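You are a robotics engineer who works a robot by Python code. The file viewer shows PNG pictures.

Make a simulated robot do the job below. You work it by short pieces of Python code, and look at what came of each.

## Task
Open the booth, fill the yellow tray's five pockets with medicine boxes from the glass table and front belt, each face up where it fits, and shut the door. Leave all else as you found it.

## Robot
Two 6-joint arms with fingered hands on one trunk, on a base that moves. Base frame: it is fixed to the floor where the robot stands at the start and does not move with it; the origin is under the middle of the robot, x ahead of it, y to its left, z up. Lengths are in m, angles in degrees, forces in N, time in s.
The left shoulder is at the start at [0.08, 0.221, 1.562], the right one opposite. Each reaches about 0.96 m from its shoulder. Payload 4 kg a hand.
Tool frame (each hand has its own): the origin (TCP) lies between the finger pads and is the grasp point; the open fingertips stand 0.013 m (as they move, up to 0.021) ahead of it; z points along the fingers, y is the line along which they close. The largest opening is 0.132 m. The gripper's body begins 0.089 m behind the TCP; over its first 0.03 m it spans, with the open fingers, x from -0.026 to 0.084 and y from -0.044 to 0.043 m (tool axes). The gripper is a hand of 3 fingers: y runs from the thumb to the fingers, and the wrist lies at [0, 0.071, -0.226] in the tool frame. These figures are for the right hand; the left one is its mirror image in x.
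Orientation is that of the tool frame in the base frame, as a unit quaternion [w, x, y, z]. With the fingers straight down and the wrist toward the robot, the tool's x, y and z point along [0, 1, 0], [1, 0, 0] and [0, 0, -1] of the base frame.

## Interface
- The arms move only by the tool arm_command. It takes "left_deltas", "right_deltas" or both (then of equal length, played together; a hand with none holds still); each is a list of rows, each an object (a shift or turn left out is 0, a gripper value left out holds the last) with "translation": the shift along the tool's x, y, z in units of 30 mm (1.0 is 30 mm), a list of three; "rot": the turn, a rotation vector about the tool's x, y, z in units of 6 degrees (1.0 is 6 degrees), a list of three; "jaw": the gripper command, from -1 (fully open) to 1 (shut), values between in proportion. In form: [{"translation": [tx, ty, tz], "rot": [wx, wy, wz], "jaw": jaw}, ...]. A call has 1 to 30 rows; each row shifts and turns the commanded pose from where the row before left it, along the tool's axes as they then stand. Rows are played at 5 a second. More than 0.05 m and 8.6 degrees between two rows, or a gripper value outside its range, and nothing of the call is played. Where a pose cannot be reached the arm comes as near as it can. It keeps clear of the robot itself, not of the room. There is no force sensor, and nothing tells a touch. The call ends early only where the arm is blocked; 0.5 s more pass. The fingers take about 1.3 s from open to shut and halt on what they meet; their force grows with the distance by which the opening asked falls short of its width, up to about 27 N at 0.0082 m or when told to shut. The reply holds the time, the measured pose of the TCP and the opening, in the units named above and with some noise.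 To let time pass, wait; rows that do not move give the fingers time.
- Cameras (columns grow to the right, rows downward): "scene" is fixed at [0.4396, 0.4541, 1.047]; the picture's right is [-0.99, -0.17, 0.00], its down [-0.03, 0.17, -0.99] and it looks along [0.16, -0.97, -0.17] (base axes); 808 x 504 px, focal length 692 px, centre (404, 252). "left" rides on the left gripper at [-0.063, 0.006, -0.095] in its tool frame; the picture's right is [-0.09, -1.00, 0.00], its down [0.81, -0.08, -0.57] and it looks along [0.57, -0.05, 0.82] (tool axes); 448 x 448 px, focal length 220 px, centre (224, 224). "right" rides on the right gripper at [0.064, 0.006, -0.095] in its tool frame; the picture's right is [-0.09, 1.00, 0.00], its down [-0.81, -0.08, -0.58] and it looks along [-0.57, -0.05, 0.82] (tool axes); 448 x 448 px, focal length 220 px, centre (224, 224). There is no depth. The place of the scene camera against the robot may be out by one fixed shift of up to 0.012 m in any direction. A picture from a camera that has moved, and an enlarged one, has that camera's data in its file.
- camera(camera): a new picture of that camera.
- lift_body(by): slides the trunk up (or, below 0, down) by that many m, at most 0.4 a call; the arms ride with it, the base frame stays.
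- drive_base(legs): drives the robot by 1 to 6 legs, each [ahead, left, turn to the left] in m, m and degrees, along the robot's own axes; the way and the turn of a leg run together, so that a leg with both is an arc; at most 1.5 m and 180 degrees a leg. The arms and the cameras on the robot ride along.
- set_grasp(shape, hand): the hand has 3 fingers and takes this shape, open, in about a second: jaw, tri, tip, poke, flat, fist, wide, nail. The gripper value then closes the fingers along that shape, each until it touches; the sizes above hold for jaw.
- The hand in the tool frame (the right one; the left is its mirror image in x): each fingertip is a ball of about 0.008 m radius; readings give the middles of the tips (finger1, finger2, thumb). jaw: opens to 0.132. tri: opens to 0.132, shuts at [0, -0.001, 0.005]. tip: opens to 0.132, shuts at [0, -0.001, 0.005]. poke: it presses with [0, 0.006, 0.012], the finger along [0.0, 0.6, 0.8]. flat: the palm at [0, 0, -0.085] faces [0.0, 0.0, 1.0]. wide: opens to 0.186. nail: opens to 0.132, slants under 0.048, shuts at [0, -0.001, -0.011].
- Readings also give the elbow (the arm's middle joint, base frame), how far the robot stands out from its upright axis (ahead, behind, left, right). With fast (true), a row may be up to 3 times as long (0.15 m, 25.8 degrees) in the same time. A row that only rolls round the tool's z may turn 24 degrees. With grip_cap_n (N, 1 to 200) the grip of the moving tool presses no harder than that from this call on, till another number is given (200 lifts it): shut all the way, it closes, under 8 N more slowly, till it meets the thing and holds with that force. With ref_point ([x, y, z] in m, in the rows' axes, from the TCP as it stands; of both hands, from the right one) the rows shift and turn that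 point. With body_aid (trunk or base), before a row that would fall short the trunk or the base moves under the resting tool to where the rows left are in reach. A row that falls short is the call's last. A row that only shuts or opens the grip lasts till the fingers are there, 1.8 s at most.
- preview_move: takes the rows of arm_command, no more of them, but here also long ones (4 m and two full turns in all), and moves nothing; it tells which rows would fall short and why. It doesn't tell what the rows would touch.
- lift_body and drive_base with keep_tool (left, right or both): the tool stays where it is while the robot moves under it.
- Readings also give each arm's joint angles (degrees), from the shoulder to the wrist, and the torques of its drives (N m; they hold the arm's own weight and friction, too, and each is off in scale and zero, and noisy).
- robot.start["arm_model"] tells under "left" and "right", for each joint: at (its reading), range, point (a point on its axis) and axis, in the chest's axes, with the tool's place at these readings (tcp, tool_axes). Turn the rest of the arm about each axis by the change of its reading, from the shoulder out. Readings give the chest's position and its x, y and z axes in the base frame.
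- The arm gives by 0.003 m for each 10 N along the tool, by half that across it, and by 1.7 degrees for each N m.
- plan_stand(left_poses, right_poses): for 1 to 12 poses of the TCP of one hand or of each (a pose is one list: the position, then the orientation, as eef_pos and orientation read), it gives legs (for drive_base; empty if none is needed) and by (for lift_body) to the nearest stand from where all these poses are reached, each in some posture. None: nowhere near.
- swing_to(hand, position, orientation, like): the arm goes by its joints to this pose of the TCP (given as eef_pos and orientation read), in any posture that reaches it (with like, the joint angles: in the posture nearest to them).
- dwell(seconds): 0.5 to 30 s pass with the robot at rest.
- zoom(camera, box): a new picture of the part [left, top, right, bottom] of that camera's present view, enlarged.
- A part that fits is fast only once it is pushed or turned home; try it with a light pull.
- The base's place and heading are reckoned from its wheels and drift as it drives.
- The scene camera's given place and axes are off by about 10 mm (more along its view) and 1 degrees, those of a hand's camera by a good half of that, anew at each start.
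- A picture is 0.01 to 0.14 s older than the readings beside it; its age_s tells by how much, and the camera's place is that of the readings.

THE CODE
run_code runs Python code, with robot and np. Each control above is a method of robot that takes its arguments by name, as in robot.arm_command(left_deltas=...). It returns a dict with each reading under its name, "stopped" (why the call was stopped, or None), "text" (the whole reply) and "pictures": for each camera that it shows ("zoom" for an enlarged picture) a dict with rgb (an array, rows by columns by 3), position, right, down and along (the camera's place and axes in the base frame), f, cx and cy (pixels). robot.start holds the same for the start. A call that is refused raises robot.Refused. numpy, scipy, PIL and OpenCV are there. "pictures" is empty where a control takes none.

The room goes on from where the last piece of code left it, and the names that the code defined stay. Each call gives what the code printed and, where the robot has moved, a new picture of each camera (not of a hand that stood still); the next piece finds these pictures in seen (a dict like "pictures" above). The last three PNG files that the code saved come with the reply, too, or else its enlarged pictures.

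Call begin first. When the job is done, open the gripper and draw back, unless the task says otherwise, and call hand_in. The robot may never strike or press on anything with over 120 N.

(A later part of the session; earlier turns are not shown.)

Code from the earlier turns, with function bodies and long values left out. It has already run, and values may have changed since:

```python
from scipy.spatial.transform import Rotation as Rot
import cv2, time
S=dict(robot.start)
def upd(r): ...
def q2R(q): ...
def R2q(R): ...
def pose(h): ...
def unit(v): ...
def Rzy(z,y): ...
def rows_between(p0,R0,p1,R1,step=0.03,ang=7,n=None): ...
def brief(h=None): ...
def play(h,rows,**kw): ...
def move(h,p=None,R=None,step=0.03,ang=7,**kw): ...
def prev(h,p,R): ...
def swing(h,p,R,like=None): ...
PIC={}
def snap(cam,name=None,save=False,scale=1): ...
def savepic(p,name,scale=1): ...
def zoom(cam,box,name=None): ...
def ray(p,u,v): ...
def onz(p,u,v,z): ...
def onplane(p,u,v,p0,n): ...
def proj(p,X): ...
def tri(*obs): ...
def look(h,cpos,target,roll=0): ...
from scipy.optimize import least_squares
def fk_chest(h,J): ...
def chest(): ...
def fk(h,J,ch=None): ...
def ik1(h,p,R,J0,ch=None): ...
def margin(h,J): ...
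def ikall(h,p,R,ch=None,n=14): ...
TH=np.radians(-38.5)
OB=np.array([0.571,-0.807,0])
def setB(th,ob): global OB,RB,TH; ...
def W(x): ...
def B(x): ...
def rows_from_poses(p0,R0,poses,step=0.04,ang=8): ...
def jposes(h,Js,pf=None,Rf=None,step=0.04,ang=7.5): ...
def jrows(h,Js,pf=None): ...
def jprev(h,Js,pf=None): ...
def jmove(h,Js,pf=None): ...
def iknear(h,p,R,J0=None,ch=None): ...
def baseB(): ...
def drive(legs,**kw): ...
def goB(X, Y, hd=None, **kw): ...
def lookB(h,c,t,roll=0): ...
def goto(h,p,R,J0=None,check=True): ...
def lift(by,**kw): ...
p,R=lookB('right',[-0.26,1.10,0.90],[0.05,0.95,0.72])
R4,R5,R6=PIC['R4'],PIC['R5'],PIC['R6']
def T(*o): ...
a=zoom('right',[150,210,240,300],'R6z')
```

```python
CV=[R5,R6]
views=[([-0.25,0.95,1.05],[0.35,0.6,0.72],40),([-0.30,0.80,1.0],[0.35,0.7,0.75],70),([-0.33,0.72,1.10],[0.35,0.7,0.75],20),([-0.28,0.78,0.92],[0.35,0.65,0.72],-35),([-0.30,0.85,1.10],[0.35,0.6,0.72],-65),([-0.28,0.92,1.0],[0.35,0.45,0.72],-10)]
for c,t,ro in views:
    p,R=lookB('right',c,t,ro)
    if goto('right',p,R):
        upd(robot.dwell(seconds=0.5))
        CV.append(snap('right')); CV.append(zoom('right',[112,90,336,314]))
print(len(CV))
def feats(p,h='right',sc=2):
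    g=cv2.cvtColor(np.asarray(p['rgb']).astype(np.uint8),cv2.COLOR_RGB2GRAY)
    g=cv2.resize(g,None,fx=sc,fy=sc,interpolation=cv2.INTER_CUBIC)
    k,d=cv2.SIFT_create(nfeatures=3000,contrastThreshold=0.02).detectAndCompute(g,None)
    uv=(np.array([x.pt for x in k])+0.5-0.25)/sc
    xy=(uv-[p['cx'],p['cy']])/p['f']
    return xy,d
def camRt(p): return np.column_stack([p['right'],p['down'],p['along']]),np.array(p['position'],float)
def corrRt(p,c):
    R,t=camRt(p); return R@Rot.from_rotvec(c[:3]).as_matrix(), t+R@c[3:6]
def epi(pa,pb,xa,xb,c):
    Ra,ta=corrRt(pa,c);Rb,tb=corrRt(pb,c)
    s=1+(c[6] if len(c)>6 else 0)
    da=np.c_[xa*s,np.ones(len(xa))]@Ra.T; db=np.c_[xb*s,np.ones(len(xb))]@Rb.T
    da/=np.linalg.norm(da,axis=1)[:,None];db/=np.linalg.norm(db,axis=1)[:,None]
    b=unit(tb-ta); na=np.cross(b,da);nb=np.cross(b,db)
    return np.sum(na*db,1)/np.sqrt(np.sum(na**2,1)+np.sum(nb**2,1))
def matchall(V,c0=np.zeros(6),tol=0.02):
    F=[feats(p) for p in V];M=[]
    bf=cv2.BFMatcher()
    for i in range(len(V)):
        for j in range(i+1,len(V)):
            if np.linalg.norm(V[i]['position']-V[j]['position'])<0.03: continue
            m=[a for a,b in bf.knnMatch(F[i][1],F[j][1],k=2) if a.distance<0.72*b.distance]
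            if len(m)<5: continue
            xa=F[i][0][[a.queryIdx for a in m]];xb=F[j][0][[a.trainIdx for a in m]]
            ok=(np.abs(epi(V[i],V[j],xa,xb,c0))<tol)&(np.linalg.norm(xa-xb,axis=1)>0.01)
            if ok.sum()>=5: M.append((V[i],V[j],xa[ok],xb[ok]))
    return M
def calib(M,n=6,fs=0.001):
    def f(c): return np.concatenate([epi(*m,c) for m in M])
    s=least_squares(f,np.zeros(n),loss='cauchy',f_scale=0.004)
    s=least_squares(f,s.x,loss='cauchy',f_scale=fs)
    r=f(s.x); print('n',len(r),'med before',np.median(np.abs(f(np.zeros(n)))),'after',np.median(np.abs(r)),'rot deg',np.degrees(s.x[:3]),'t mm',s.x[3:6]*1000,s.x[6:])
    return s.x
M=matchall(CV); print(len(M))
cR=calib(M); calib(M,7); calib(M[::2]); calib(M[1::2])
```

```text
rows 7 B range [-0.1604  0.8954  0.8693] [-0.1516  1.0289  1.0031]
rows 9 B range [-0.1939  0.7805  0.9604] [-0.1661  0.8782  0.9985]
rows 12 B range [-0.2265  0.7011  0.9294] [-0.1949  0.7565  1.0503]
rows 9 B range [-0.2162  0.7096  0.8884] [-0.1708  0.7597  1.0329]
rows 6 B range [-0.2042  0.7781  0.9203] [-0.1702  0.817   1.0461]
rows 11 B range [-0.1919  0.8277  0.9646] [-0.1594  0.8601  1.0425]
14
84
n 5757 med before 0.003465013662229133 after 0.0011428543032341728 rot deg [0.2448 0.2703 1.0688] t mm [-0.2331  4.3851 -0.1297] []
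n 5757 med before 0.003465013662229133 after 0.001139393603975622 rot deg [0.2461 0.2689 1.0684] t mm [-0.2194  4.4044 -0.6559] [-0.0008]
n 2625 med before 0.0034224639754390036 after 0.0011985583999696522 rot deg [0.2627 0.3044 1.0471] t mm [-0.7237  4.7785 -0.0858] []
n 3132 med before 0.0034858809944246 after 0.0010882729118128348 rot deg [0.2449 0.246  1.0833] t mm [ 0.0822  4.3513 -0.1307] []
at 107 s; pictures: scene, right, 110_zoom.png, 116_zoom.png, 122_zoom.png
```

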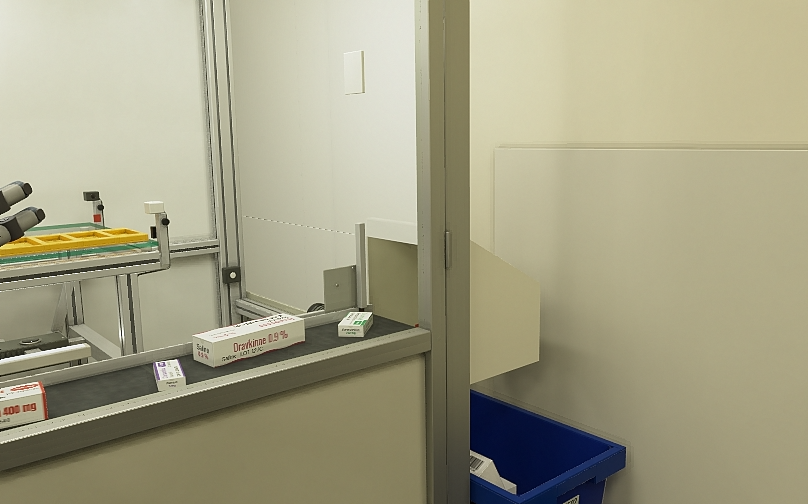

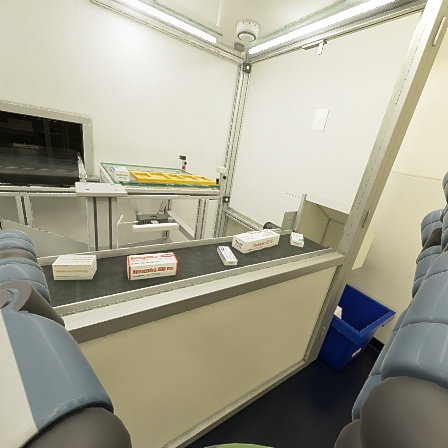

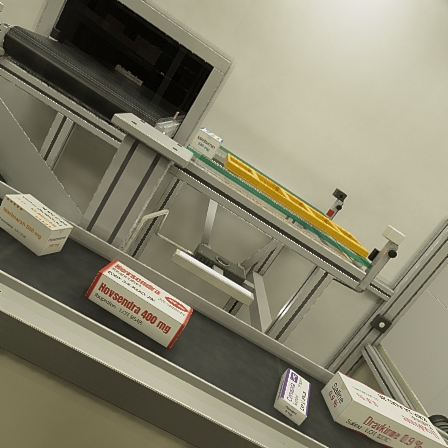

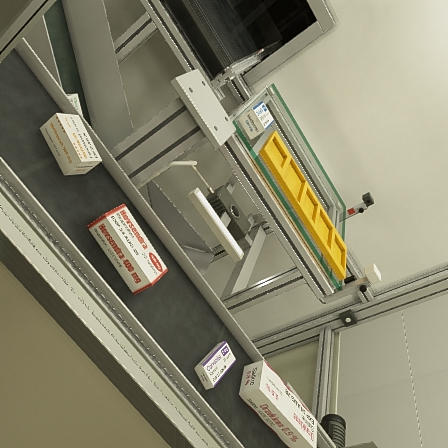

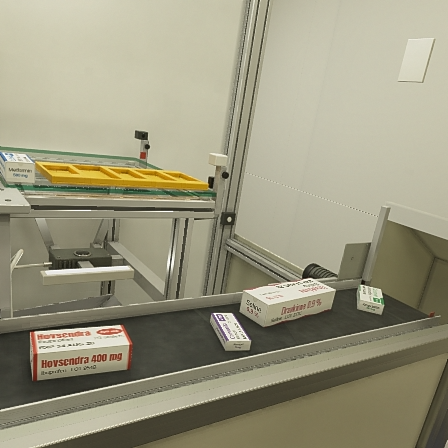

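```python
COR={'right':cR}
def fix(p,h='right'):
    if p.get('fixed'): return p
    R,t=corrRt(p,COR[h]); q=dict(p); q.update(position=t,right=R[:,0],down=R[:,1],along=R[:,2],fixed=True,raw=p); return q
r4,r5,r6=fix(R4),fix(R5),fix(R6); r7=fix(CV[-2])
print('screw R',T((r5,409,472),(r6,364,514),(r4,363,779)))
print('screw L',T((r5,380,465),(r6,319,525),(r4,335,793)))
print('rail top corner',T((r5,425,466),(r6,384,496),(r4,376,765)))
print('rail bot corner',T((r5,426,489),(r6,386,525),(r4,381,779)))
print('bottom meet',T((r5,417,728),(r6,387,833)))
print('rail right end top',T((r6,887,372),(r4,783,553),(r7,345*2,256*2)))
print('hinge mid',T((r4,807,484),(r7,366*2,218*2)))
z=fix(PIC['R6z'])
print('z screwR',B(onplane(z,321/2,480/2,W([0.088,0,0]),RB[:,0])),B(onplane(z,98/2,539/2,W([0.088,0,0]),RB[:,0])))
for u,v in((422,372),(432,521),(895,255),(895,398)): print(B(onplane(z,u/2,v/2,W([0.084,0,0]),RB[:,0])))
savepic(CV[-2],'a',2)
```

```text
screw R (array([0.0937, 1.0214, 0.643 ]), array([0.0016, 0.001 , 0.0018]))
screw L (array([0.0974, 1.0652, 0.6414]), array([0.0018, 0.0017, 0.0031]))
rail top corner (array([0.0937, 0.9983, 0.6571]), array([0.0014, 0.0007, 0.001 ]))
rail bot corner (array([0.0946, 0.9985, 0.6219]), array([0.0015, 0.0012, 0.0013]))
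bottom meet (array([0.0943, 1.0456, 0.0267]), array([0.001, 0.001]))
rail right end top (array([ 0.0905, -0.005 ,  0.6364]), array([0.0077, 0.0041, 0.011 ]))
hinge mid (array([ 0.062 , -0.0108,  0.8217]), array([0.0016, 0.0016]))
z screwR [0.088  1.0217 0.6434] [0.088  1.0644 0.6442]
[0.084  1.0007 0.6644]
[0.084  1.0015 0.6292]
[0.084  0.8961 0.662 ]
[0.084  0.8951 0.6255]
at 107 s; pictures: a.png
```

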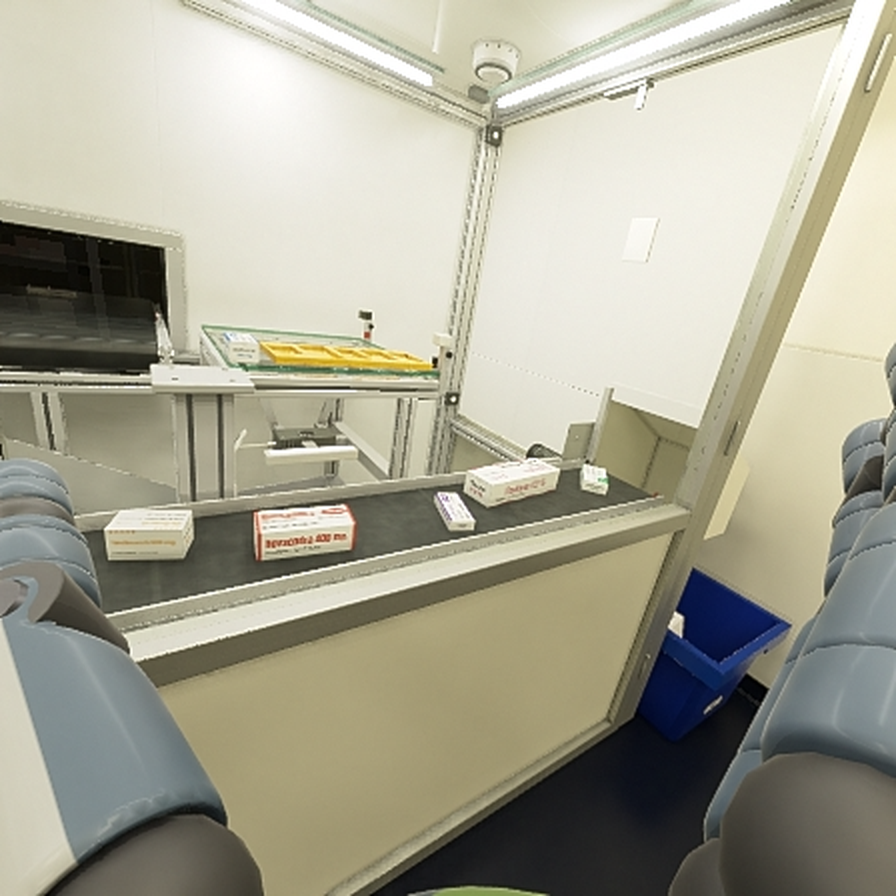

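```python
for nm,p,pts in(('r7',r7,[(135,663),(688,513)]),('r5',r5,[(425,466),(828,558)]),('r6',r6,[(384,496),(887,372)]),('r4',r4,[(376,765),(783,553)])):
    print(nm,[B(onz(p,u/2,v/2,0.658)) for u,v in pts])
a=zoom('right',[320,190,395,265],'hz');savepic(a,'a',2)
a=zoom('right',[373,0,448,75],'hz2');savepic(a,'b',2)
print('hinge top',T((r4,841,176),(r7,879,62)))
print('hinge mid',T((r4,807,484),(r7,731,437)))
```

```text
r7 [array([0.0919, 0.9381, 0.658 ]), array([0.0717, 0.0336, 0.658 ])]
r5 [array([0.0947, 0.9981, 0.658 ]), array([0.0868, 0.6005, 0.658 ])]
r6 [array([0.0916, 0.9994, 0.658 ]), array([0.0594, 0.1093, 0.658 ])]
r4 [array([0.0916, 0.9981, 0.658 ]), array([0.0707, 0.0321, 0.658 ])]
hinge top (array([ 0.0609, -0.014 ,  1.4112]), array([0.0002, 0.0002]))
hinge mid (array([ 0.0657, -0.0181,  0.8179]), array([0.0015, 0.0015]))
at 107 s; pictures: a.png, b.png
```

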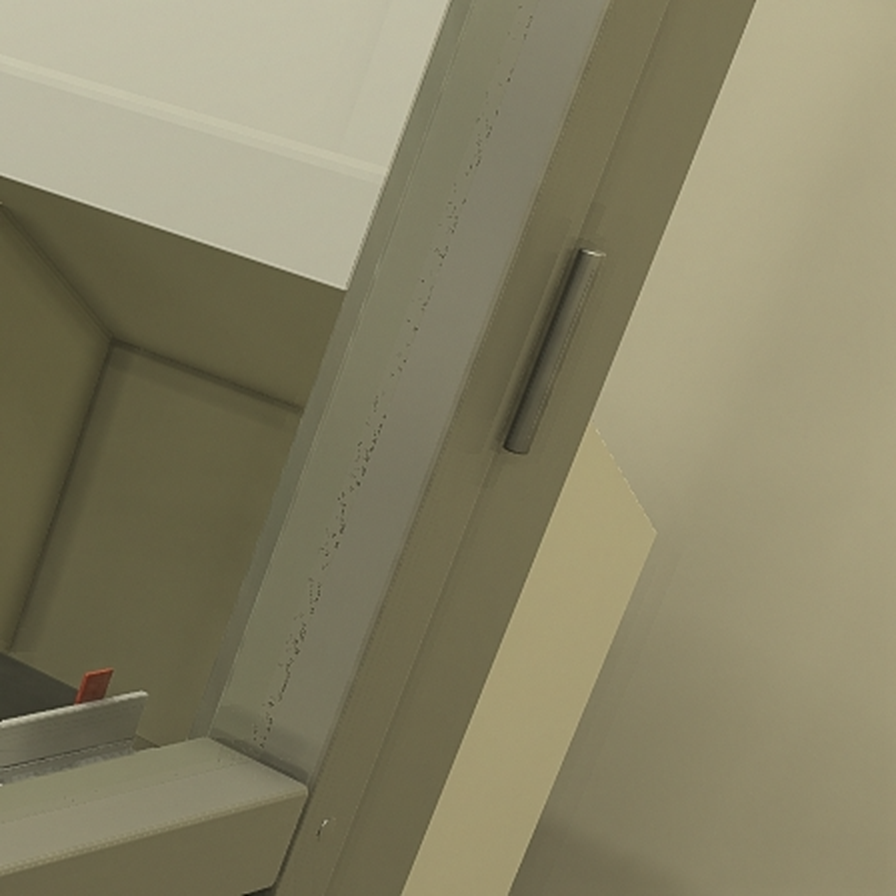

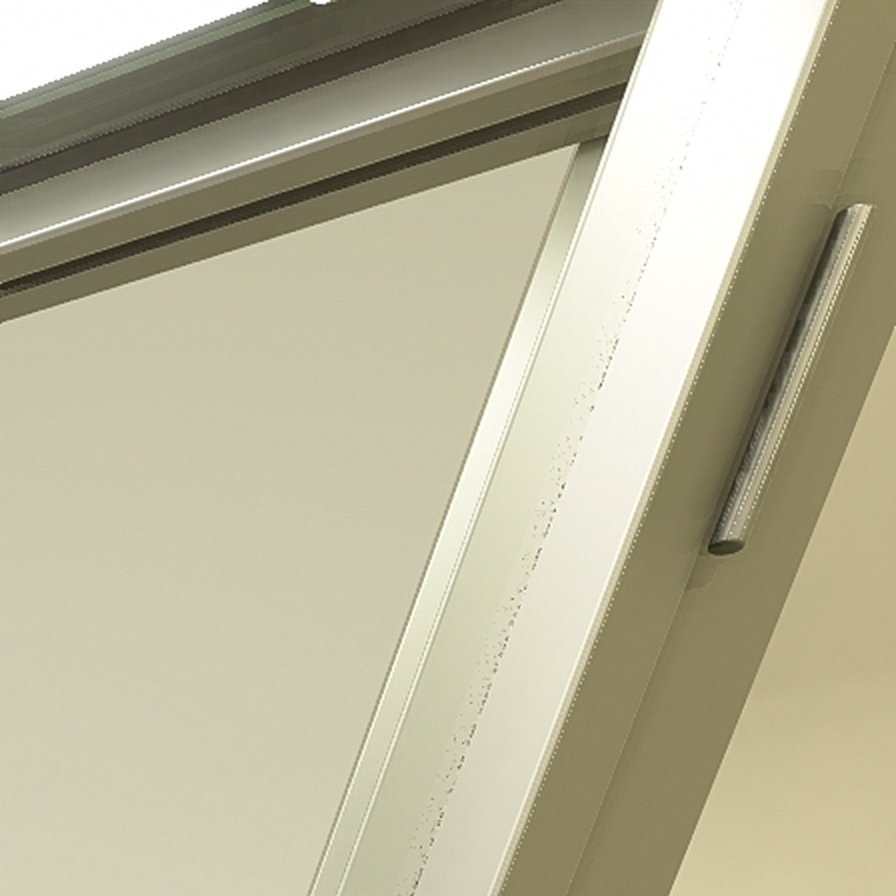

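```python
hw=W([0.063,-0.015,0]); setB(TH-np.radians(1.27),hw); print(baseB())
print('bench leg',B(onz(PIC['L4'],178/2,592/2,0)), B(onz(PIC['L4'],20/2,480/2,0.85)))
upd(robot.set_grasp(shape='jaw',hand='left'));upd(robot.set_grasp(shape='jaw',hand='right'))
def jaw(h,v,n=1,**kw):
    return upd(robot.arm_command(**{h+'_deltas':[{'jaw':float(v)}]+[{}]*(n-1)},**kw))
for v in(-1,-0.75,-0.5,-0.25,0,0.25,0.5,0.75,1):
    jaw('right',v,2); print(v,S['right_opening'],S['right_fingertips'])
jaw('right',-1); jaw('left',1)
for J in([80,10,0,70,0,-60,0],[80,5,0,135,0,-100,0],[80,12,0,40,0,0,0],[60,0,0,120,0,-110,0]):
    p,R,pts=fk_chest('left',J); print(J,p,R[:,2],pts[3],pts[5]); print(jprev('left',[J]))
```

```text
[-1.0389  1.2383  0.97  ]
bench leg [-3.0429 -0.0354  0.    ] [-2.404   0.0642  0.85  ]
-1 0.1311 [[0.0114, 0.0747, 0.0051], [-0.0125, 0.0736, 0.0051], [0.0003, -0.0753, 0.0047]]
-0.75 0.1141 [[0.0118, 0.0647, 0.005], [-0.012, 0.0654, 0.0048], [-0.0002, -0.0645, 0.0036]]
-0.5 0.1015 [[0.012, 0.0582, 0.005], [-0.0122, 0.0577, 0.0053], [0.0008, -0.0599, 0.0053]]
-0.25 0.0824 [[0.0123, 0.0486, 0.0051], [-0.0121, 0.049, 0.0048], [-0.0002, -0.0496, 0.0041]]
0 0.0652 [[0.0116, 0.0398, 0.005], [-0.0126, 0.0395, 0.0052], [0.0001, -0.042, 0.004]]
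0.25 0.0475 [[0.0124, 0.0318, 0.0061], [-0.0122, 0.0311, 0.0056], [0.0, -0.0334, 0.0042]]
0.5 0.034 [[0.0121, 0.024, 0.0049], [-0.0122, 0.0239, 0.005], [0.0001, -0.0257, 0.004]]
0.75 0.0158 [[0.0115, 0.0161, 0.0053], [-0.0121, 0.0164, 0.005], [0.0005, -0.0169, 0.0038]]
1 0.0 [[0.0119, 0.0022, 0.0027], [-0.0117, 0.0018, 0.0022], [-0.0001, -0.0004, 0.0013]]
[80, 10, 0, 70, 0, -60, 0] [ 0.1811  0.8058 -0.6341] [ 0.1515  0.8521 -0.5009] [ 0.0955  0.3234 -0.3628] [ 0.153   0.6485 -0.4599]
rows 24 B range [-0.873   1.5878  0.5776] [-0.4388  2.0497  0.9469]
every row is in reach
left fingertips at the last pose, as now bent (base frame): [[1.263, 1.268, 0.576], [1.247, 1.286, 0.576], [1.252, 1.275, 0.574]]
[80, 5, 0, 135, 0, -100, 0] [ 0.1693  0.7439 -0.242 ] [ 0.1715  0.9696 -0.1747] [ 0.09    0.2919 -0.3703] [ 0.1326  0.5374 -0.133 ]
rows 21 B range [-0.8829  1.5806  0.9694] [-0.4488  1.9875  1.    ]
every row is in reach
left fingertips at the last pose, as now bent (base frame): [[1.215, 1.227, 0.97], [1.2, 1.245, 0.97], [1.206, 1.234, 0.967]]
[80, 12, 0, 40, 0, 0, 0] [ 0.1805  0.8023 -0.6628] [0.1735 0.9843 0.0338] [ 0.0977  0.3358 -0.359 ] [ 0.1408  0.5779 -0.5998]
rows 25 B range [-0.8736  1.5867  0.5489] [-0.4417  2.0462  0.945 ]
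every row is in reach
left fingertips at the last pose, as now bent (base frame): [[1.259, 1.265, 0.55], [1.243, 1.283, 0.55], [1.25, 1.272, 0.546]]
[60, 0, 0, 120, 0, -110, 0] [ 0.318   0.6385 -0.4361] [ 0.3844  0.6624 -0.643 ] [ 0.0967  0.2553 -0.375 ] [ 0.2539  0.5285 -0.2369]
rows 18 B range [-0.7327  1.5678  0.7752] [-0.4426  1.8848  0.965 ]
every row is in reach
left fingertips at the last pose, as now bent (base frame): [[1.263, 1.048, 0.773], [1.254, 1.071, 0.773], [1.255, 1.058, 0.772]]
at 127 s; pictures: scene, right, left
```

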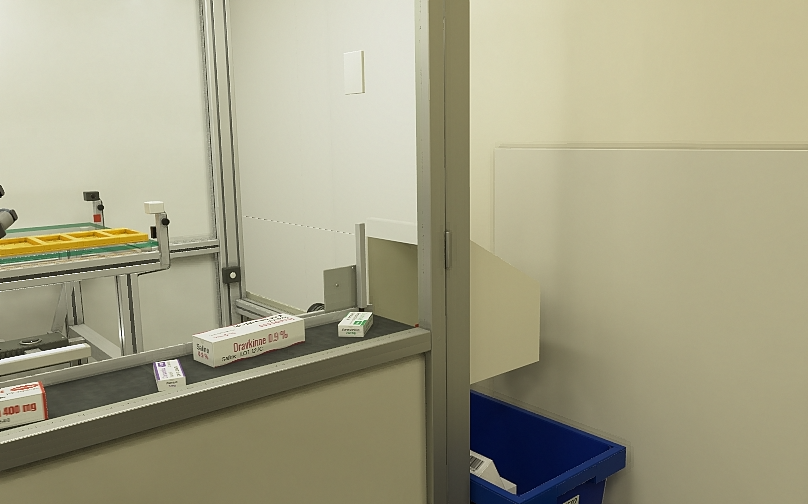

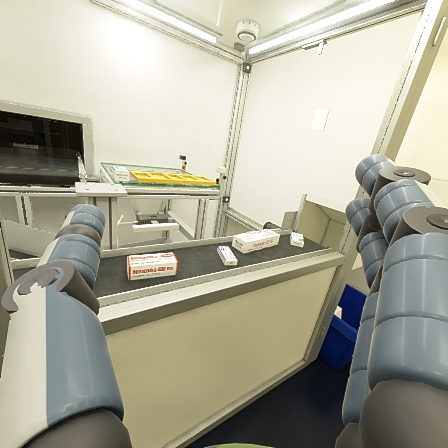

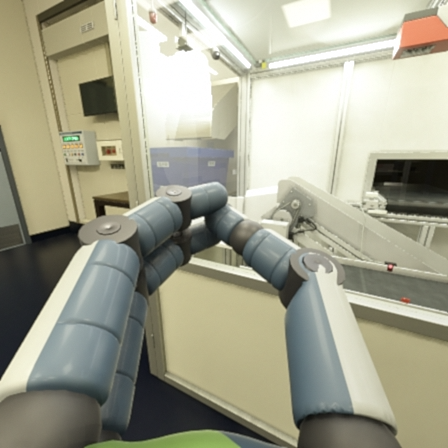

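```python
jaw('left',0.6)
JL=[88,-5,0,115,0,-110,0]
t=jprev('left',[JL]);print(t)
if 'every row' in t: jmove('left',[JL])
print(S['stands out'])
def chB(X,Y,hd,z): 
    return W([X,Y,z]), RB@Rot.from_euler('z',hd,degrees=True).as_matrix()
def RzB(a): return Rot.from_euler('z',a,degrees=True).as_matrix()
def doorpose(a,r=0.95,x=0.009,z=0.640,up=1):
    return W(RzB(a)@np.array([x,r,z])), RB@RzB(a)@Rzy([1,0,0],[0,0,up])
for st in((-0.75,1.42,0,1.05),(-0.75,1.42,-20,1.05),(-0.75,1.42,0,1.15)):
  for up in(1,-1):
    for a in(0,10,20):
        print(st,up,a,[np.round(J) for J in ikall('right',*doorpose(a,up=up),ch=chB(*st),n=8)])
```

```text
rows 22 B range [-0.9579  1.581   0.6974] [-0.4488  1.9093  0.9597]
every row is in reach
left fingertips at the last pose, as now bent (base frame): [[1.108, 1.215, 0.705], [1.09, 1.231, 0.705], [1.077, 1.198, 0.678]]
[0.818, 0.29, 0.682, 0.469]
(-0.75, 1.42, 0, 1.05) 1 0 [array([ 29.,  22.,   0.,  73.,  28., -52., -37.]), array([  29.,   22.,    0.,   73., -152.,   52.,  143.])]
(-0.75, 1.42, 0, 1.05) 1 10 [array([ 46.,   6.,   0.,  95.,  42., -73., -58.]), array([  46.,    6.,    0.,   95., -138.,   73.,  122.])]
(-0.75, 1.42, 0, 1.05) 1 20 [array([  69.,    4.,    0.,   97., -130.,   97.,   99.]), array([ 69.,   4.,   0.,  97.,  50., -97., -81.])]
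(-0.75, 1.42, 0, 1.05) -1 0 [array([ 29.,  32.,   0.,  33., 157., -71.,  27.]), array([  29.,   31.,    0.,   33.,  -23.,   71., -153.])]
(-0.75, 1.42, 0, 1.05) -1 10 [array([ 46.,   9.,   0.,  67., 139., -75.,  57.]), array([  46.,    9.,    0.,   67.,  -41.,   75., -123.])]
(-0.75, 1.42, 0, 1.05) -1 20 [array([ 69.,   7.,   0.,  70., 129., -98.,  80.]), array([  69.,    7.,    0.,   70.,  -51.,   98., -100.])]
(-0.75, 1.42, -20, 1.05) 1 0 [array([  4.,  35.,   0.,  52.,  27., -43., -36.]), array([   4.,   35.,    0.,   52., -153.,   43.,  144.])]
(-0.75, 1.42, -20, 1.05) 1 10 [array([ 18.,  14.,   0.,  84.,  39., -66., -53.]), array([  18.,   14.,    0.,   84., -141.,   66.,  127.])]
(-0.75, 1.42, -20, 1.05) 1 20 [array([ 39.,   8.,   0.,  93.,  49., -88., -75.]), array([  39.,    8.,    0.,   93., -131.,   88.,  105.])]
(-0.75, 1.42, -20, 1.05) -1 0 []
(-0.75, 1.42, -20, 1.05) -1 10 [array([ 18.,  19.,   0.,  53., 144., -73.,  48.]), array([  18.,   19.,    0.,   53.,  -36.,   73., -132.])]
(-0.75, 1.42, -20, 1.05) -1 20 [array([ 39.,  11.,   0.,  65., 131., -91.,  72.]), array([  39.,   11.,    0.,   65.,  -49.,   91., -108.])]
(-0.75, 1.42, 0, 1.15) 1 0 [array([ 29.,  26.,   0.,  50.,  39., -36., -52.]), array([  29.,   26.,    0.,   50., -141.,   36.,  128.])]
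(-0.75, 1.42, 0, 1.15) 1 10 [array([ 46.,   7.,   0.,  77.,  47., -60., -71.]), array([  46.,    7.,    0.,   77., -133.,   60.,  109.])]
(-0.75, 1.42, 0, 1.15) 1 20 [array([  69.,    5.,    0.,   79., -130.,   86.,   86.]), array([ 69.,   5.,   0.,  79.,  50., -86., -94.])]
(-0.75, 1.42, 0, 1.15) -1 0 []
(-0.75, 1.42, 0, 1.15) -1 10 [array([ 46.,  26.,   0.,  21., 140., -97.,  37.]), array([  46.,   26.,    0.,   21.,  -40.,   97., -142.])]
(-0.75, 1.42, 0, 1.15) -1 20 [array([  69.,   20.,    0.,   31.,  123., -113.,   58.]), array([  69.,   20.,    0.,   31.,  -57.,  113., -122.])]
at 133 s; pictures: scene, left
```

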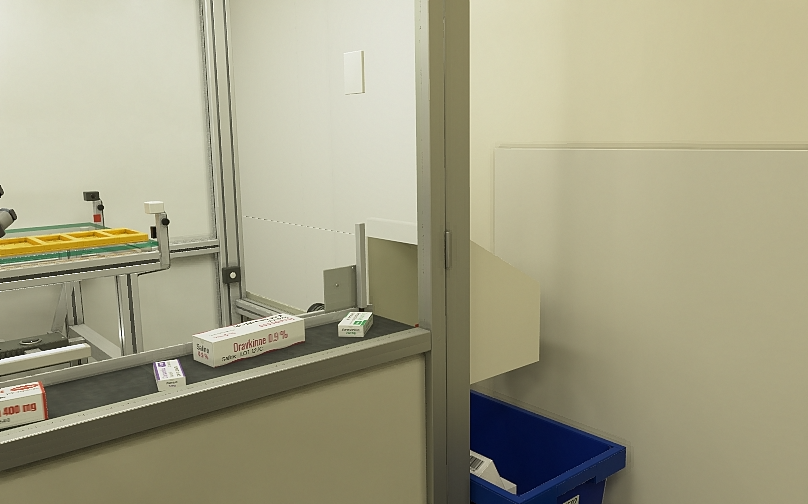

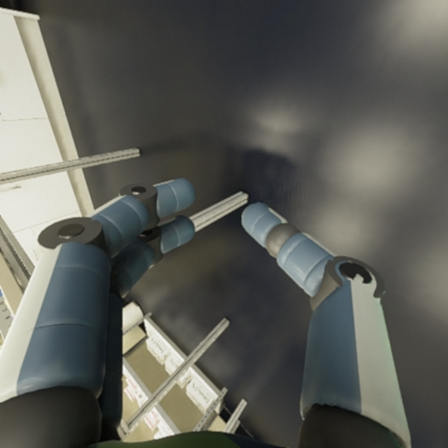

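```python
Jt=[35,0,0,103,35,-72,-48]
t=jprev('right',[Jt]);print(t)
if 'every row' in t:
    jmove('right',[Jt]); lift(-0.16)
    goB(-0.78,1.40)
    p,R=doorpose(0,x=-0.10); print(goto('right',p,R)); jaw('right',-0.1); upd(robot.dwell(seconds=0.5))
    PIC['D1']=fix(snap('right')); savepic(PIC['D1'],'a',2); brief('right'); print(B(pose('right')[0]))
```

```text
rows 13 B range [-0.4273  0.8544  0.7914] [-0.2804  0.8642  0.9602]
every row is in reach
right fingertips at the last pose, as now bent (base frame): [[0.847, 0.084, 0.864], [0.836, 0.062, 0.863], [0.834, 0.081, 0.715]]
baseB [-0.7755  1.4035  1.17  ]
rows 3 B range [-0.1377  0.95    0.631 ] [-0.1     1.0029  0.64  ]
True
right pos [1.1425, -0.0625, 0.6424] q [0.642, 0.64, 0.3, 0.298] open 0.0731 J [34.2, 8.0, 0.0, 92.3, 28.8, -58.4, -38.4] elb [0.8683, 0.4101, 0.6877]
t 146.0 base [0.9129, 0.7169, -38.6] chest [0.9148, 0.7172, 1.0539] stopped None
[-0.1003  0.9514  0.6424]
at 146 s; pictures: scene, right, left, a.png
```

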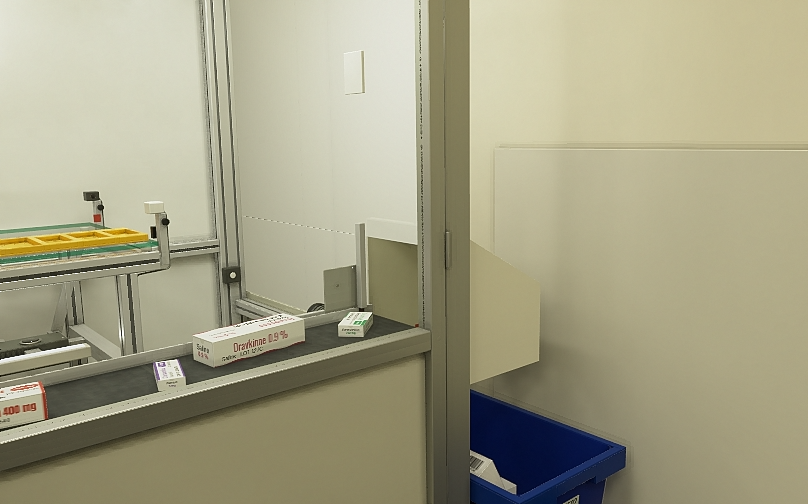

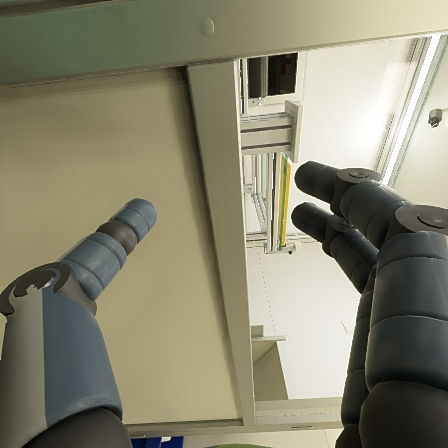

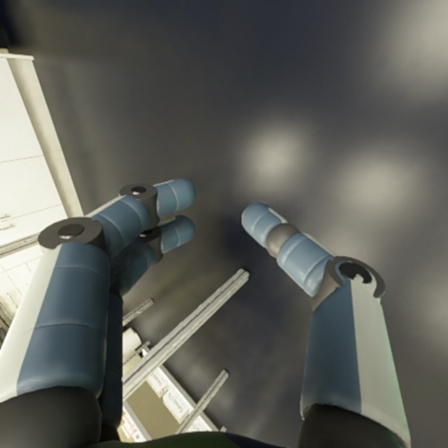

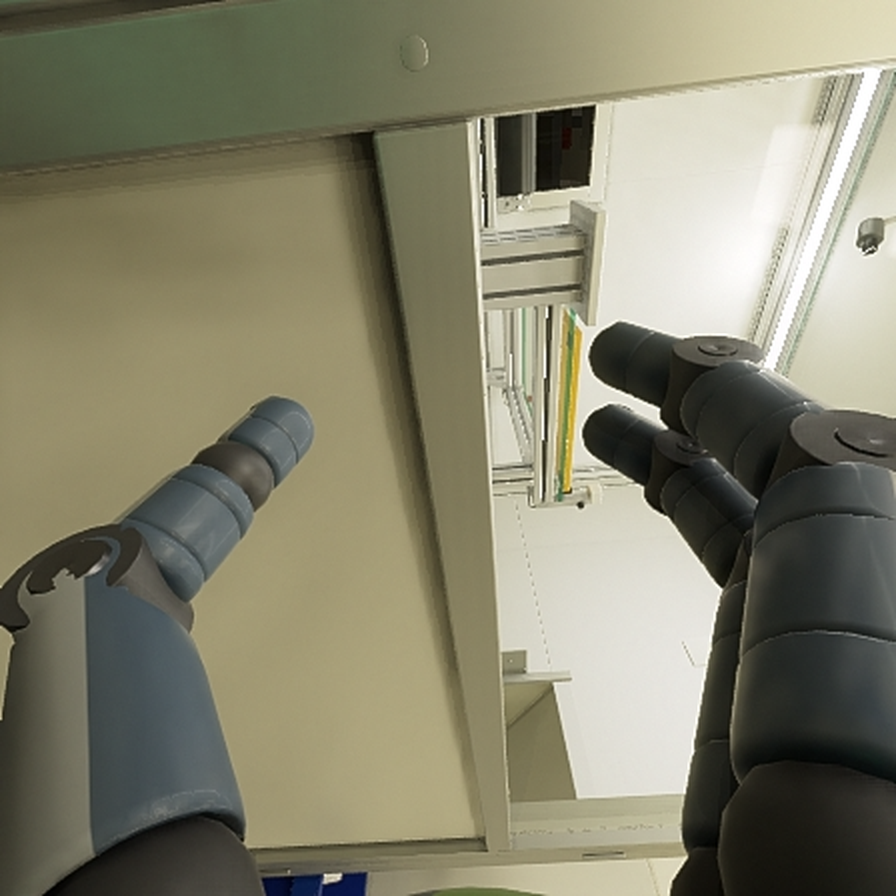

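```python
p,R=doorpose(0,x=-0.06,r=0.98,z=0.71); move('right',p,R); upd(robot.dwell(seconds=0.5)); PIC['D2']=fix(snap('right')); savepic(PIC['D2'],'a',2)
p,R=doorpose(0,x=-0.06,r=0.98,z=0.57); move('right',p,R); upd(robot.dwell(seconds=0.5)); PIC['D3']=fix(snap('right')); savepic(PIC['D3'],'b',2)
```

```text
at 150 s; pictures: scene, right, a.png, b.png
```

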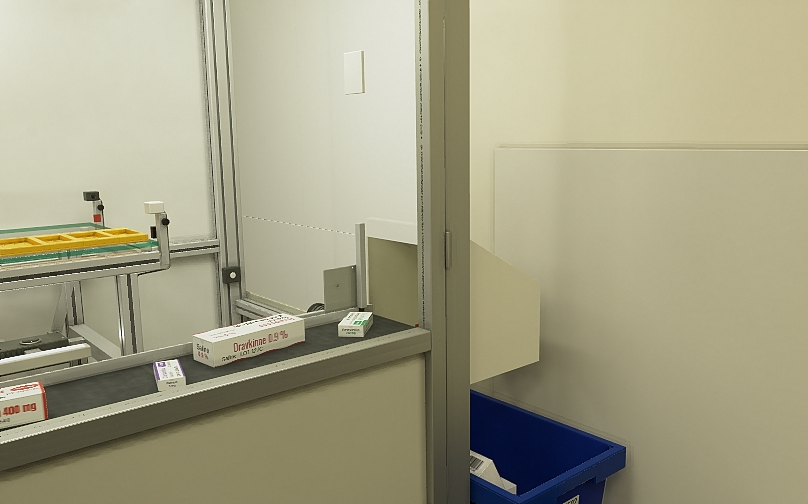

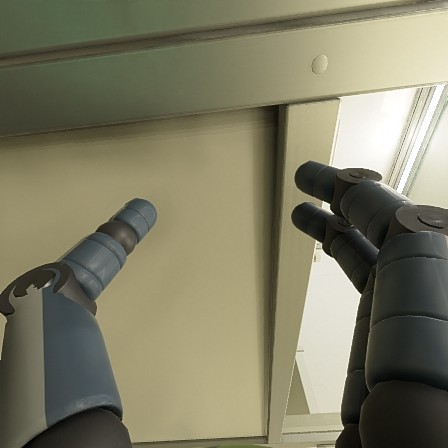

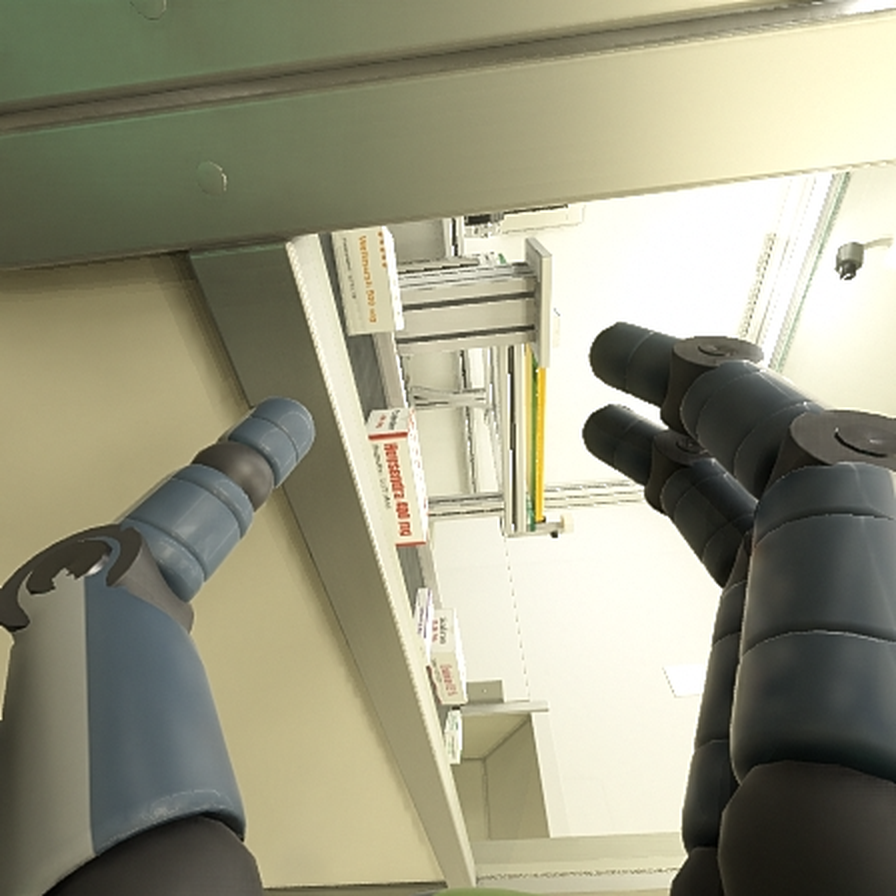

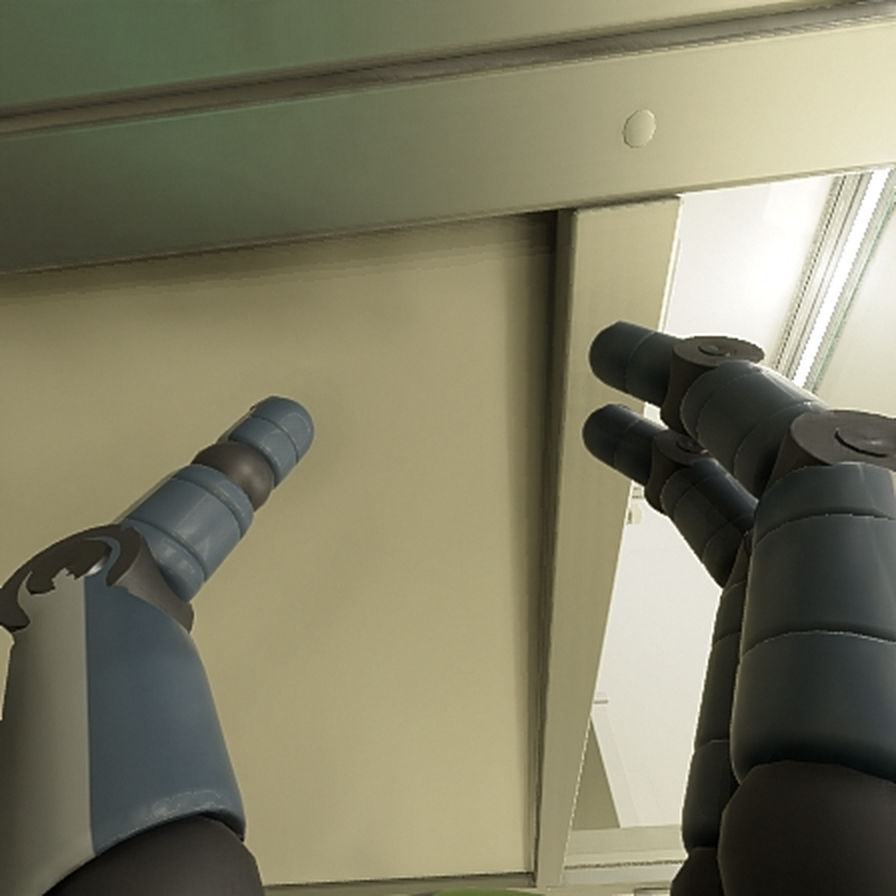

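```python
D1,D2,D3=PIC['D1'],PIC['D2'],PIC['D3']
print('screw',T((D1,414,53),(D2,212,178),(D3,639,129)))
print('top corner',T((D1,470,121),(D2,288,242),(D3,680,198)))
print('bot corner',T((D1,374,132),(D2,191,254),(D3,576,210)))
print('under: panel',B(onz(D3,556/2,260/2,0.6225)),B(onz(D3,574/2,260/2,0.6225)),B(onz(D3,547/2,500/2,0.6225)),B(onz(D3,561/2,500/2,0.6225)))
print('top: back',B(onz(D2,317/2,236/2,0.6585)))
print('far', B(onz(D2,462/2,880/2,0.6585)))
```

```text
screw (array([0.0128, 1.0363, 0.6417]), array([0.0008, 0.0004, 0.0004]))
top corner (array([0.0153, 1.0148, 0.6599]), array([0.0004, 0.0005, 0.0002]))
bot corner (array([0.0145, 1.015 , 0.6233]), array([0.0014, 0.001 , 0.0007]))
under: panel [0.0358 0.9943 0.6225] [0.0076 1.0004 0.6225] [0.0378 0.8584 0.6225] [0.0065 0.8867 0.6225]
top: back [0.0607 1.0093 0.6585]
far [-0.0155  0.2903  0.6585]
at 150 s; pictures: none, as the robot has not moved
```

```python
p,R=doorpose(0,x=-0.04,r=0.965,z=0.6416); move('right',p,R); jaw('right',0.05)
upd(robot.dwell(seconds=0.5)); T0=np.array(S['right_joint torques']); print(T0)
p,R=doorpose(0,x=0.018,r=0.965,z=0.6416); move('right',p,R,step=0.01); print(B(pose('right')[0]),S['right_joint torques'])
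jaw('right',1,3); print(B(pose('right')[0]),S['right_opening'],S['right_fingertips'],S['right_joint torques'])
```

```text
[-0.19 10.64 -0.06  6.07  0.63  0.58 -0.04]
[0.0198 0.9646 0.6422] [-0.78, 12.93, -0.27, 6.24, 0.51, 0.77, 0.01]
[0.0188 0.9645 0.6401] 0.0366 [[0.0119, 0.0252, 0.0051], [-0.0113, 0.026, 0.0048], [0.0008, -0.0292, 0.0047]] [-1.01, 14.3, -0.03, 7.24, 0.89, 1.04, 0.01]
at 155 s; pictures: scene, right
```

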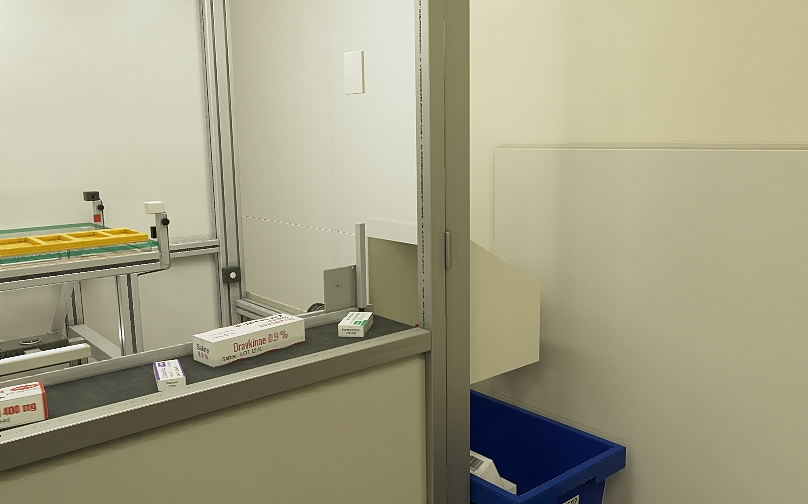

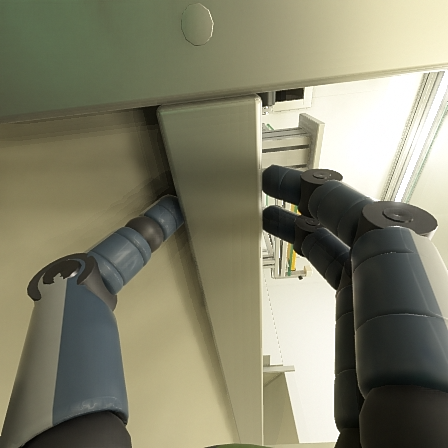

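```python
def arc(a,n,h='right'):
    # rotate tool about the hinge (B origin, vertical) by a degrees
    p0,R0=pose(h); ps=[]
    for k in range(1,n+1):
        Q=RzB(a*k/n); ps.append((OB+Q@(p0-OB),Q@R0))
    return play(h,rows_from_poses(p0,R0,ps))
for i in range(3):
    arc(0.3,2); print(B(pose('right')[0]),S['right_opening'],S['right_fingertips'][0],S['right_joint torques'])
```

```text
[0.0182 0.9636 0.6408] 0.0352 [0.0125, 0.0234, 0.0051] [0.65, 11.88, 0.11, 6.1, 0.66, 0.52, -0.11]
[0.0148 0.964  0.6419] 0.0352 [0.0113, 0.0223, 0.0053] [1.58, 10.94, -0.12, 7.16, 0.67, 0.42, -0.13]
[0.0078 0.9645 0.6419] 0.035 [0.0113, 0.0223, 0.0053] [1.61, 10.37, -0.13, 6.45, 0.65, 0.21, -0.15]
at 157 s; pictures: scene, right
```

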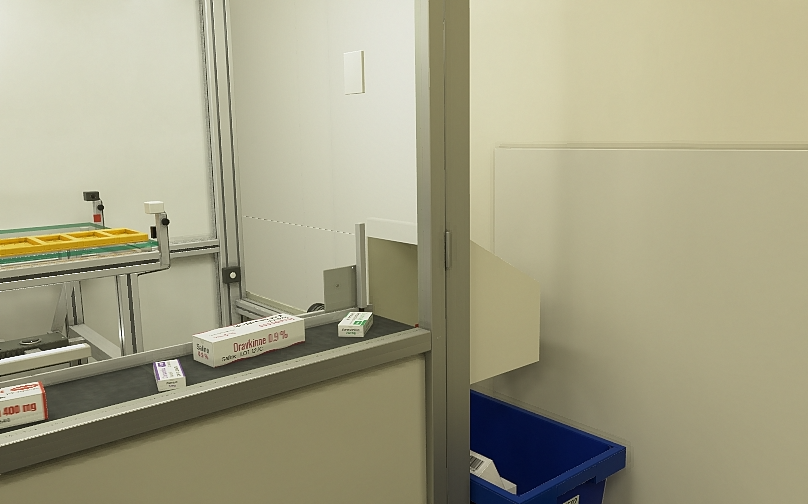

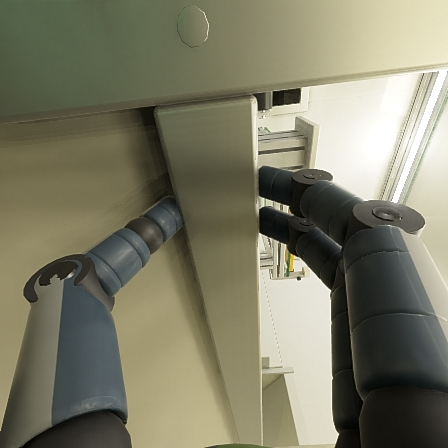

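```python
for a,n in((2,5),(5,8)):
    arc(a,n); print(B(pose('right')[0]),S['right_opening'],S['right_fingertips'][0],S['right_joint torques'])
```

```text
[-0.0271  0.9653  0.6415] 0.035 [0.0113, 0.0223, 0.0053] [-1.15, 10.95, -0.14, 6.29, 1.13, 0.31, -0.22]
[-0.1124  0.9572  0.6402] 0.0353 [0.0113, 0.0223, 0.0053] [-1.16, 10.24, -0.09, 6.5, 1.64, 0.55, -0.21]
at 161 s; pictures: scene, right
```

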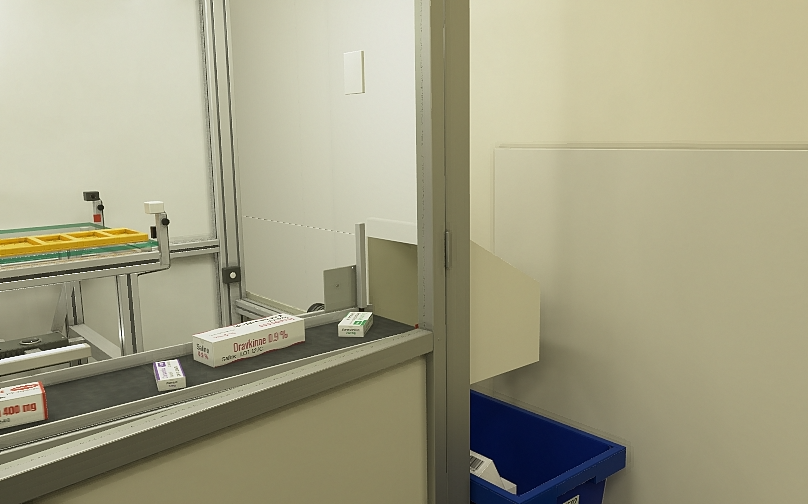

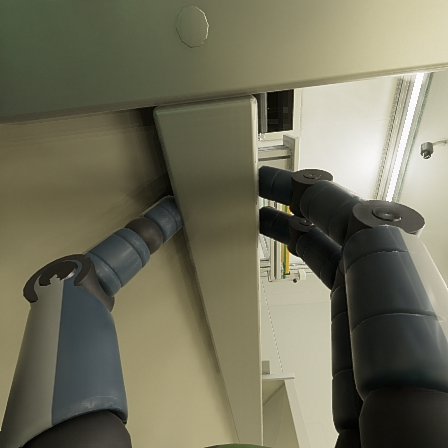

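```python
def doorang():
    p=B(pose('right')[0]); return np.degrees(np.arctan2(-p[0],p[1]))+1.07
print(doorang())
J=np.array(S['right_joint angles'])
for st,angs in(((-0.776,1.40,1),(8,14,20)),((-1.08,1.25,-15),(20,30,42)),((-1.38,0.92,-15),(42,55,66)),((-1.56,0.42,0),(66,80,95))):
    for a in angs:
        J,e=ik1('right',*doorpose(a,r=0.965,x=0.018),J,chB(*st,1.054))
        _,_,pts=fk('right',J,chB(*st,1.054))
        print(st,a,np.round(J),round(e,4),'elbow',B(pts[3]),'r',np.linalg.norm(B(pts[3])[:2]).round(2),'base r',np.hypot(*st[:2]).round(2))
```

```text
7.768482009673543
(-0.776, 1.4, 1) 8 [ 37.   9.   0.  91.  36. -64. -49.] 0.0 elbow [-0.6185  1.1274  0.6897] r 1.29 base r 1.6
(-0.776, 1.4, 1) 14 [ 50.   2.   0.  99.  44. -77. -63.] 0.0 elbow [-0.6609  1.1438  0.6812] r 1.32 base r 1.6
(-0.776, 1.4, 1) 20 [ 65.   1.   0. 101.  50. -93. -77.] 0.0 elbow [-0.6757  1.1436  0.6802] r 1.33 base r 1.6
(-1.08, 1.25, -15) 20 [  4.  31.   0.  58.  37. -53. -52.] 0.0 elbow [-0.8484  0.9457  0.753 ] r 1.27 base r 1.65
(-1.08, 1.25, -15) 30 [ 21.  17.   0.  79.  46. -76. -69.] 0.0 elbow [-0.9419  0.9323  0.7081] r 1.33 base r 1.65
(-1.08, 1.25, -15) 42 [  44.   21.    0.   74.   50. -102.  -93.] 0.0 elbow [-0.9758  0.8738  0.7176] r 1.31 base r 1.65
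(-1.38, 0.92, -15) 42 [ -4.  32.   0.  56.  44. -62. -65.] 0.0 elbow [-1.1344  0.6438  0.7578] r 1.3 base r 1.66
(-1.38, 0.92, -15) 55 [ 19.  27.   0.  65.  50. -90. -88.] 0.0 elbow [-1.194   0.5751  0.7371] r 1.33 base r 1.66
(-1.38, 0.92, -15) 66 [  36.   48.    0.   27.   44. -100. -119.] 0.0 elbow [-1.1687  0.4514  0.8352] r 1.25 base r 1.66
(-1.56, 0.42, 0) 66 [ -0.  21.   0.  73.  46. -75. -70.] 0.0 elbow [-1.3099  0.2015  0.7198] r 1.33 base r 1.62
(-1.56, 0.42, 0) 80 [  26.   28.    0.   64.   49. -103.  -99.] 0.0 elbow [-1.2954  0.1112  0.7404] r 1.3 base r 1.62
(-1.56, 0.42, 0) 95 [  43.   60.    0.   12.   33. -102. -136.] 0.0709 elbow [-1.2333 -0.0337  0.8983] r 1.23 base r 1.62
at 161 s; pictures: none, as the robot has not moved
```

```python
def st(): print('ang',round(doorang(),1),B(pose('right')[0]),S['right_opening'],S['right_joint angles'],S['right_joint torques'])
arc(20-doorang(),16); st()
goB(-1.07,1.20,keep_tool='right'); st()
PIC['o1']=snap('right',save=True)
if S['right_opening']>0.03:
    arc(38-doorang(),24); st()
```

```text
ang 20.1 [-0.3131  0.91    0.6423] 0.0355 [66.4, 1.2, 0.0, 100.6, 49.9, -93.5, -77.4] [-1.84, 6.05, -0.04, 6.7, 3.19, -1.04, -0.56]
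baseB [-1.0744  1.1997  1.27  ]
ang 20.6 [-0.3206  0.9019  0.6425] 0.0358 [19.3, 15.5, 0.0, 82.6, 33.0, -59.2, -44.6] [-4.62, 10.07, -0.03, 6.29, 1.58, -0.09, -0.46]
ang 38.0 [-0.5751  0.7653  0.6433] 0.0358 [57.2, 5.6, 0.0, 95.5, 50.9, -99.1, -83.0] [-0.32, 7.97, -0.18, 5.42, 1.68, -0.34, -0.22]
at 177 s; pictures: scene, right, left, right.png
```

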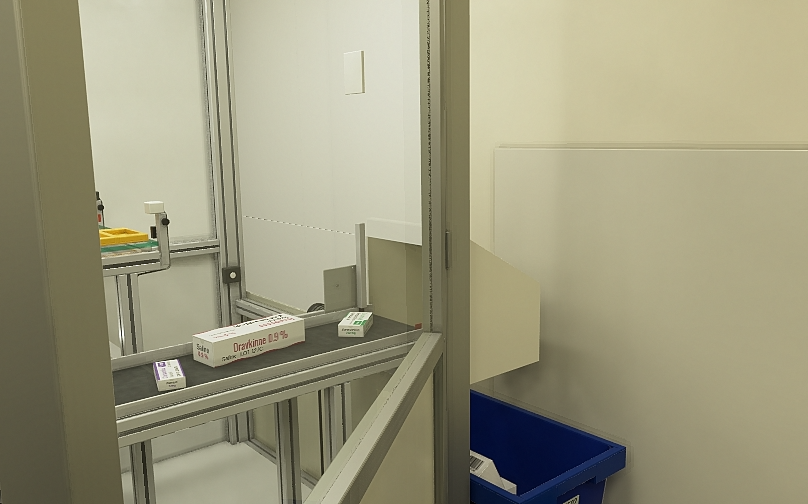

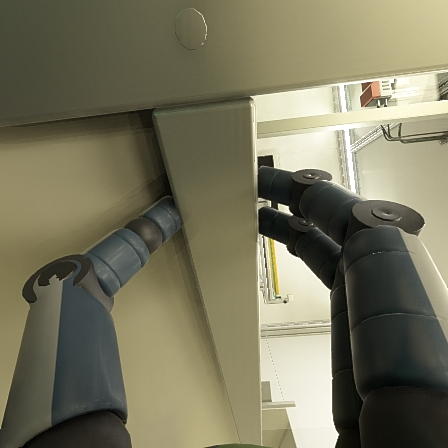

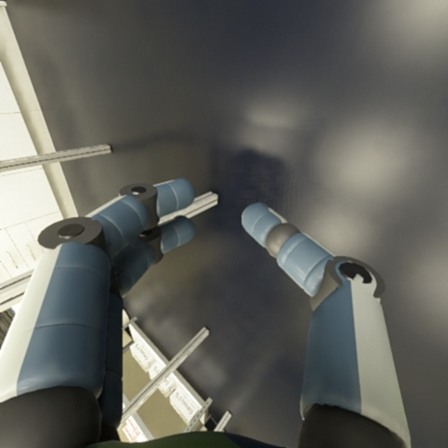

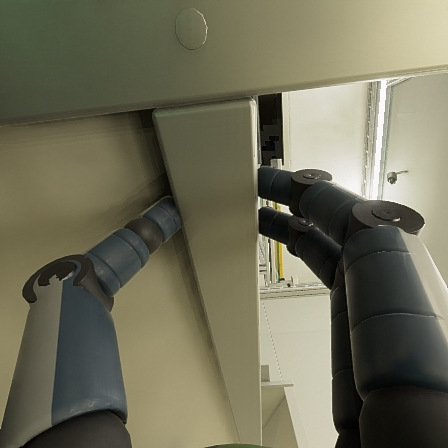

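```python
goB(-1.36,0.85,keep_tool='right'); st()
if S['right_opening']>0.03 and not S['stopped']:
    arc(58-doorang(),26); st()
    goB(-1.52,0.42,keep_tool='right'); st()
if S['right_opening']>0.03 and not S['stopped']:
    arc(76-doorang(),24); st()
```

```text
baseB [-1.3615  0.8385  0.67  ]
ang 38.8 [-0.5812  0.7521  0.6421] 0.0359 [0.7, 21.8, 0.0, 73.5, 33.1, -56.1, -44.9] [1.6, 13.86, -0.06, 6.65, 0.59, 1.26, 0.22]
ang 58.1 [-0.8032  0.521   0.6422] 0.0359 [39.6, 11.3, 0.0, 87.8, 51.0, -99.6, -85.4] [4.06, 15.36, -0.03, 5.7, -0.15, 4.13, 1.56]
baseB [-1.5317  0.4177  0.77  ]
ang 58.4 [-0.8028  0.5141  0.6408] 0.0359 [-13.7, 23.9, 0.0, 69.7, 37.4, -57.9, -51.4] [8.18, 14.52, -0.09, 5.66, -1.17, 2.27, 1.03]
ang 76.0 [-0.929   0.2493  0.6415] 0.0359 [20.4, 15.7, 0.0, 81.5, 51.1, -97.7, -86.4] [5.13, 16.17, -0.16, 5.73, -0.25, 4.12, 1.58]
at 207 s; pictures: scene, right, left
```

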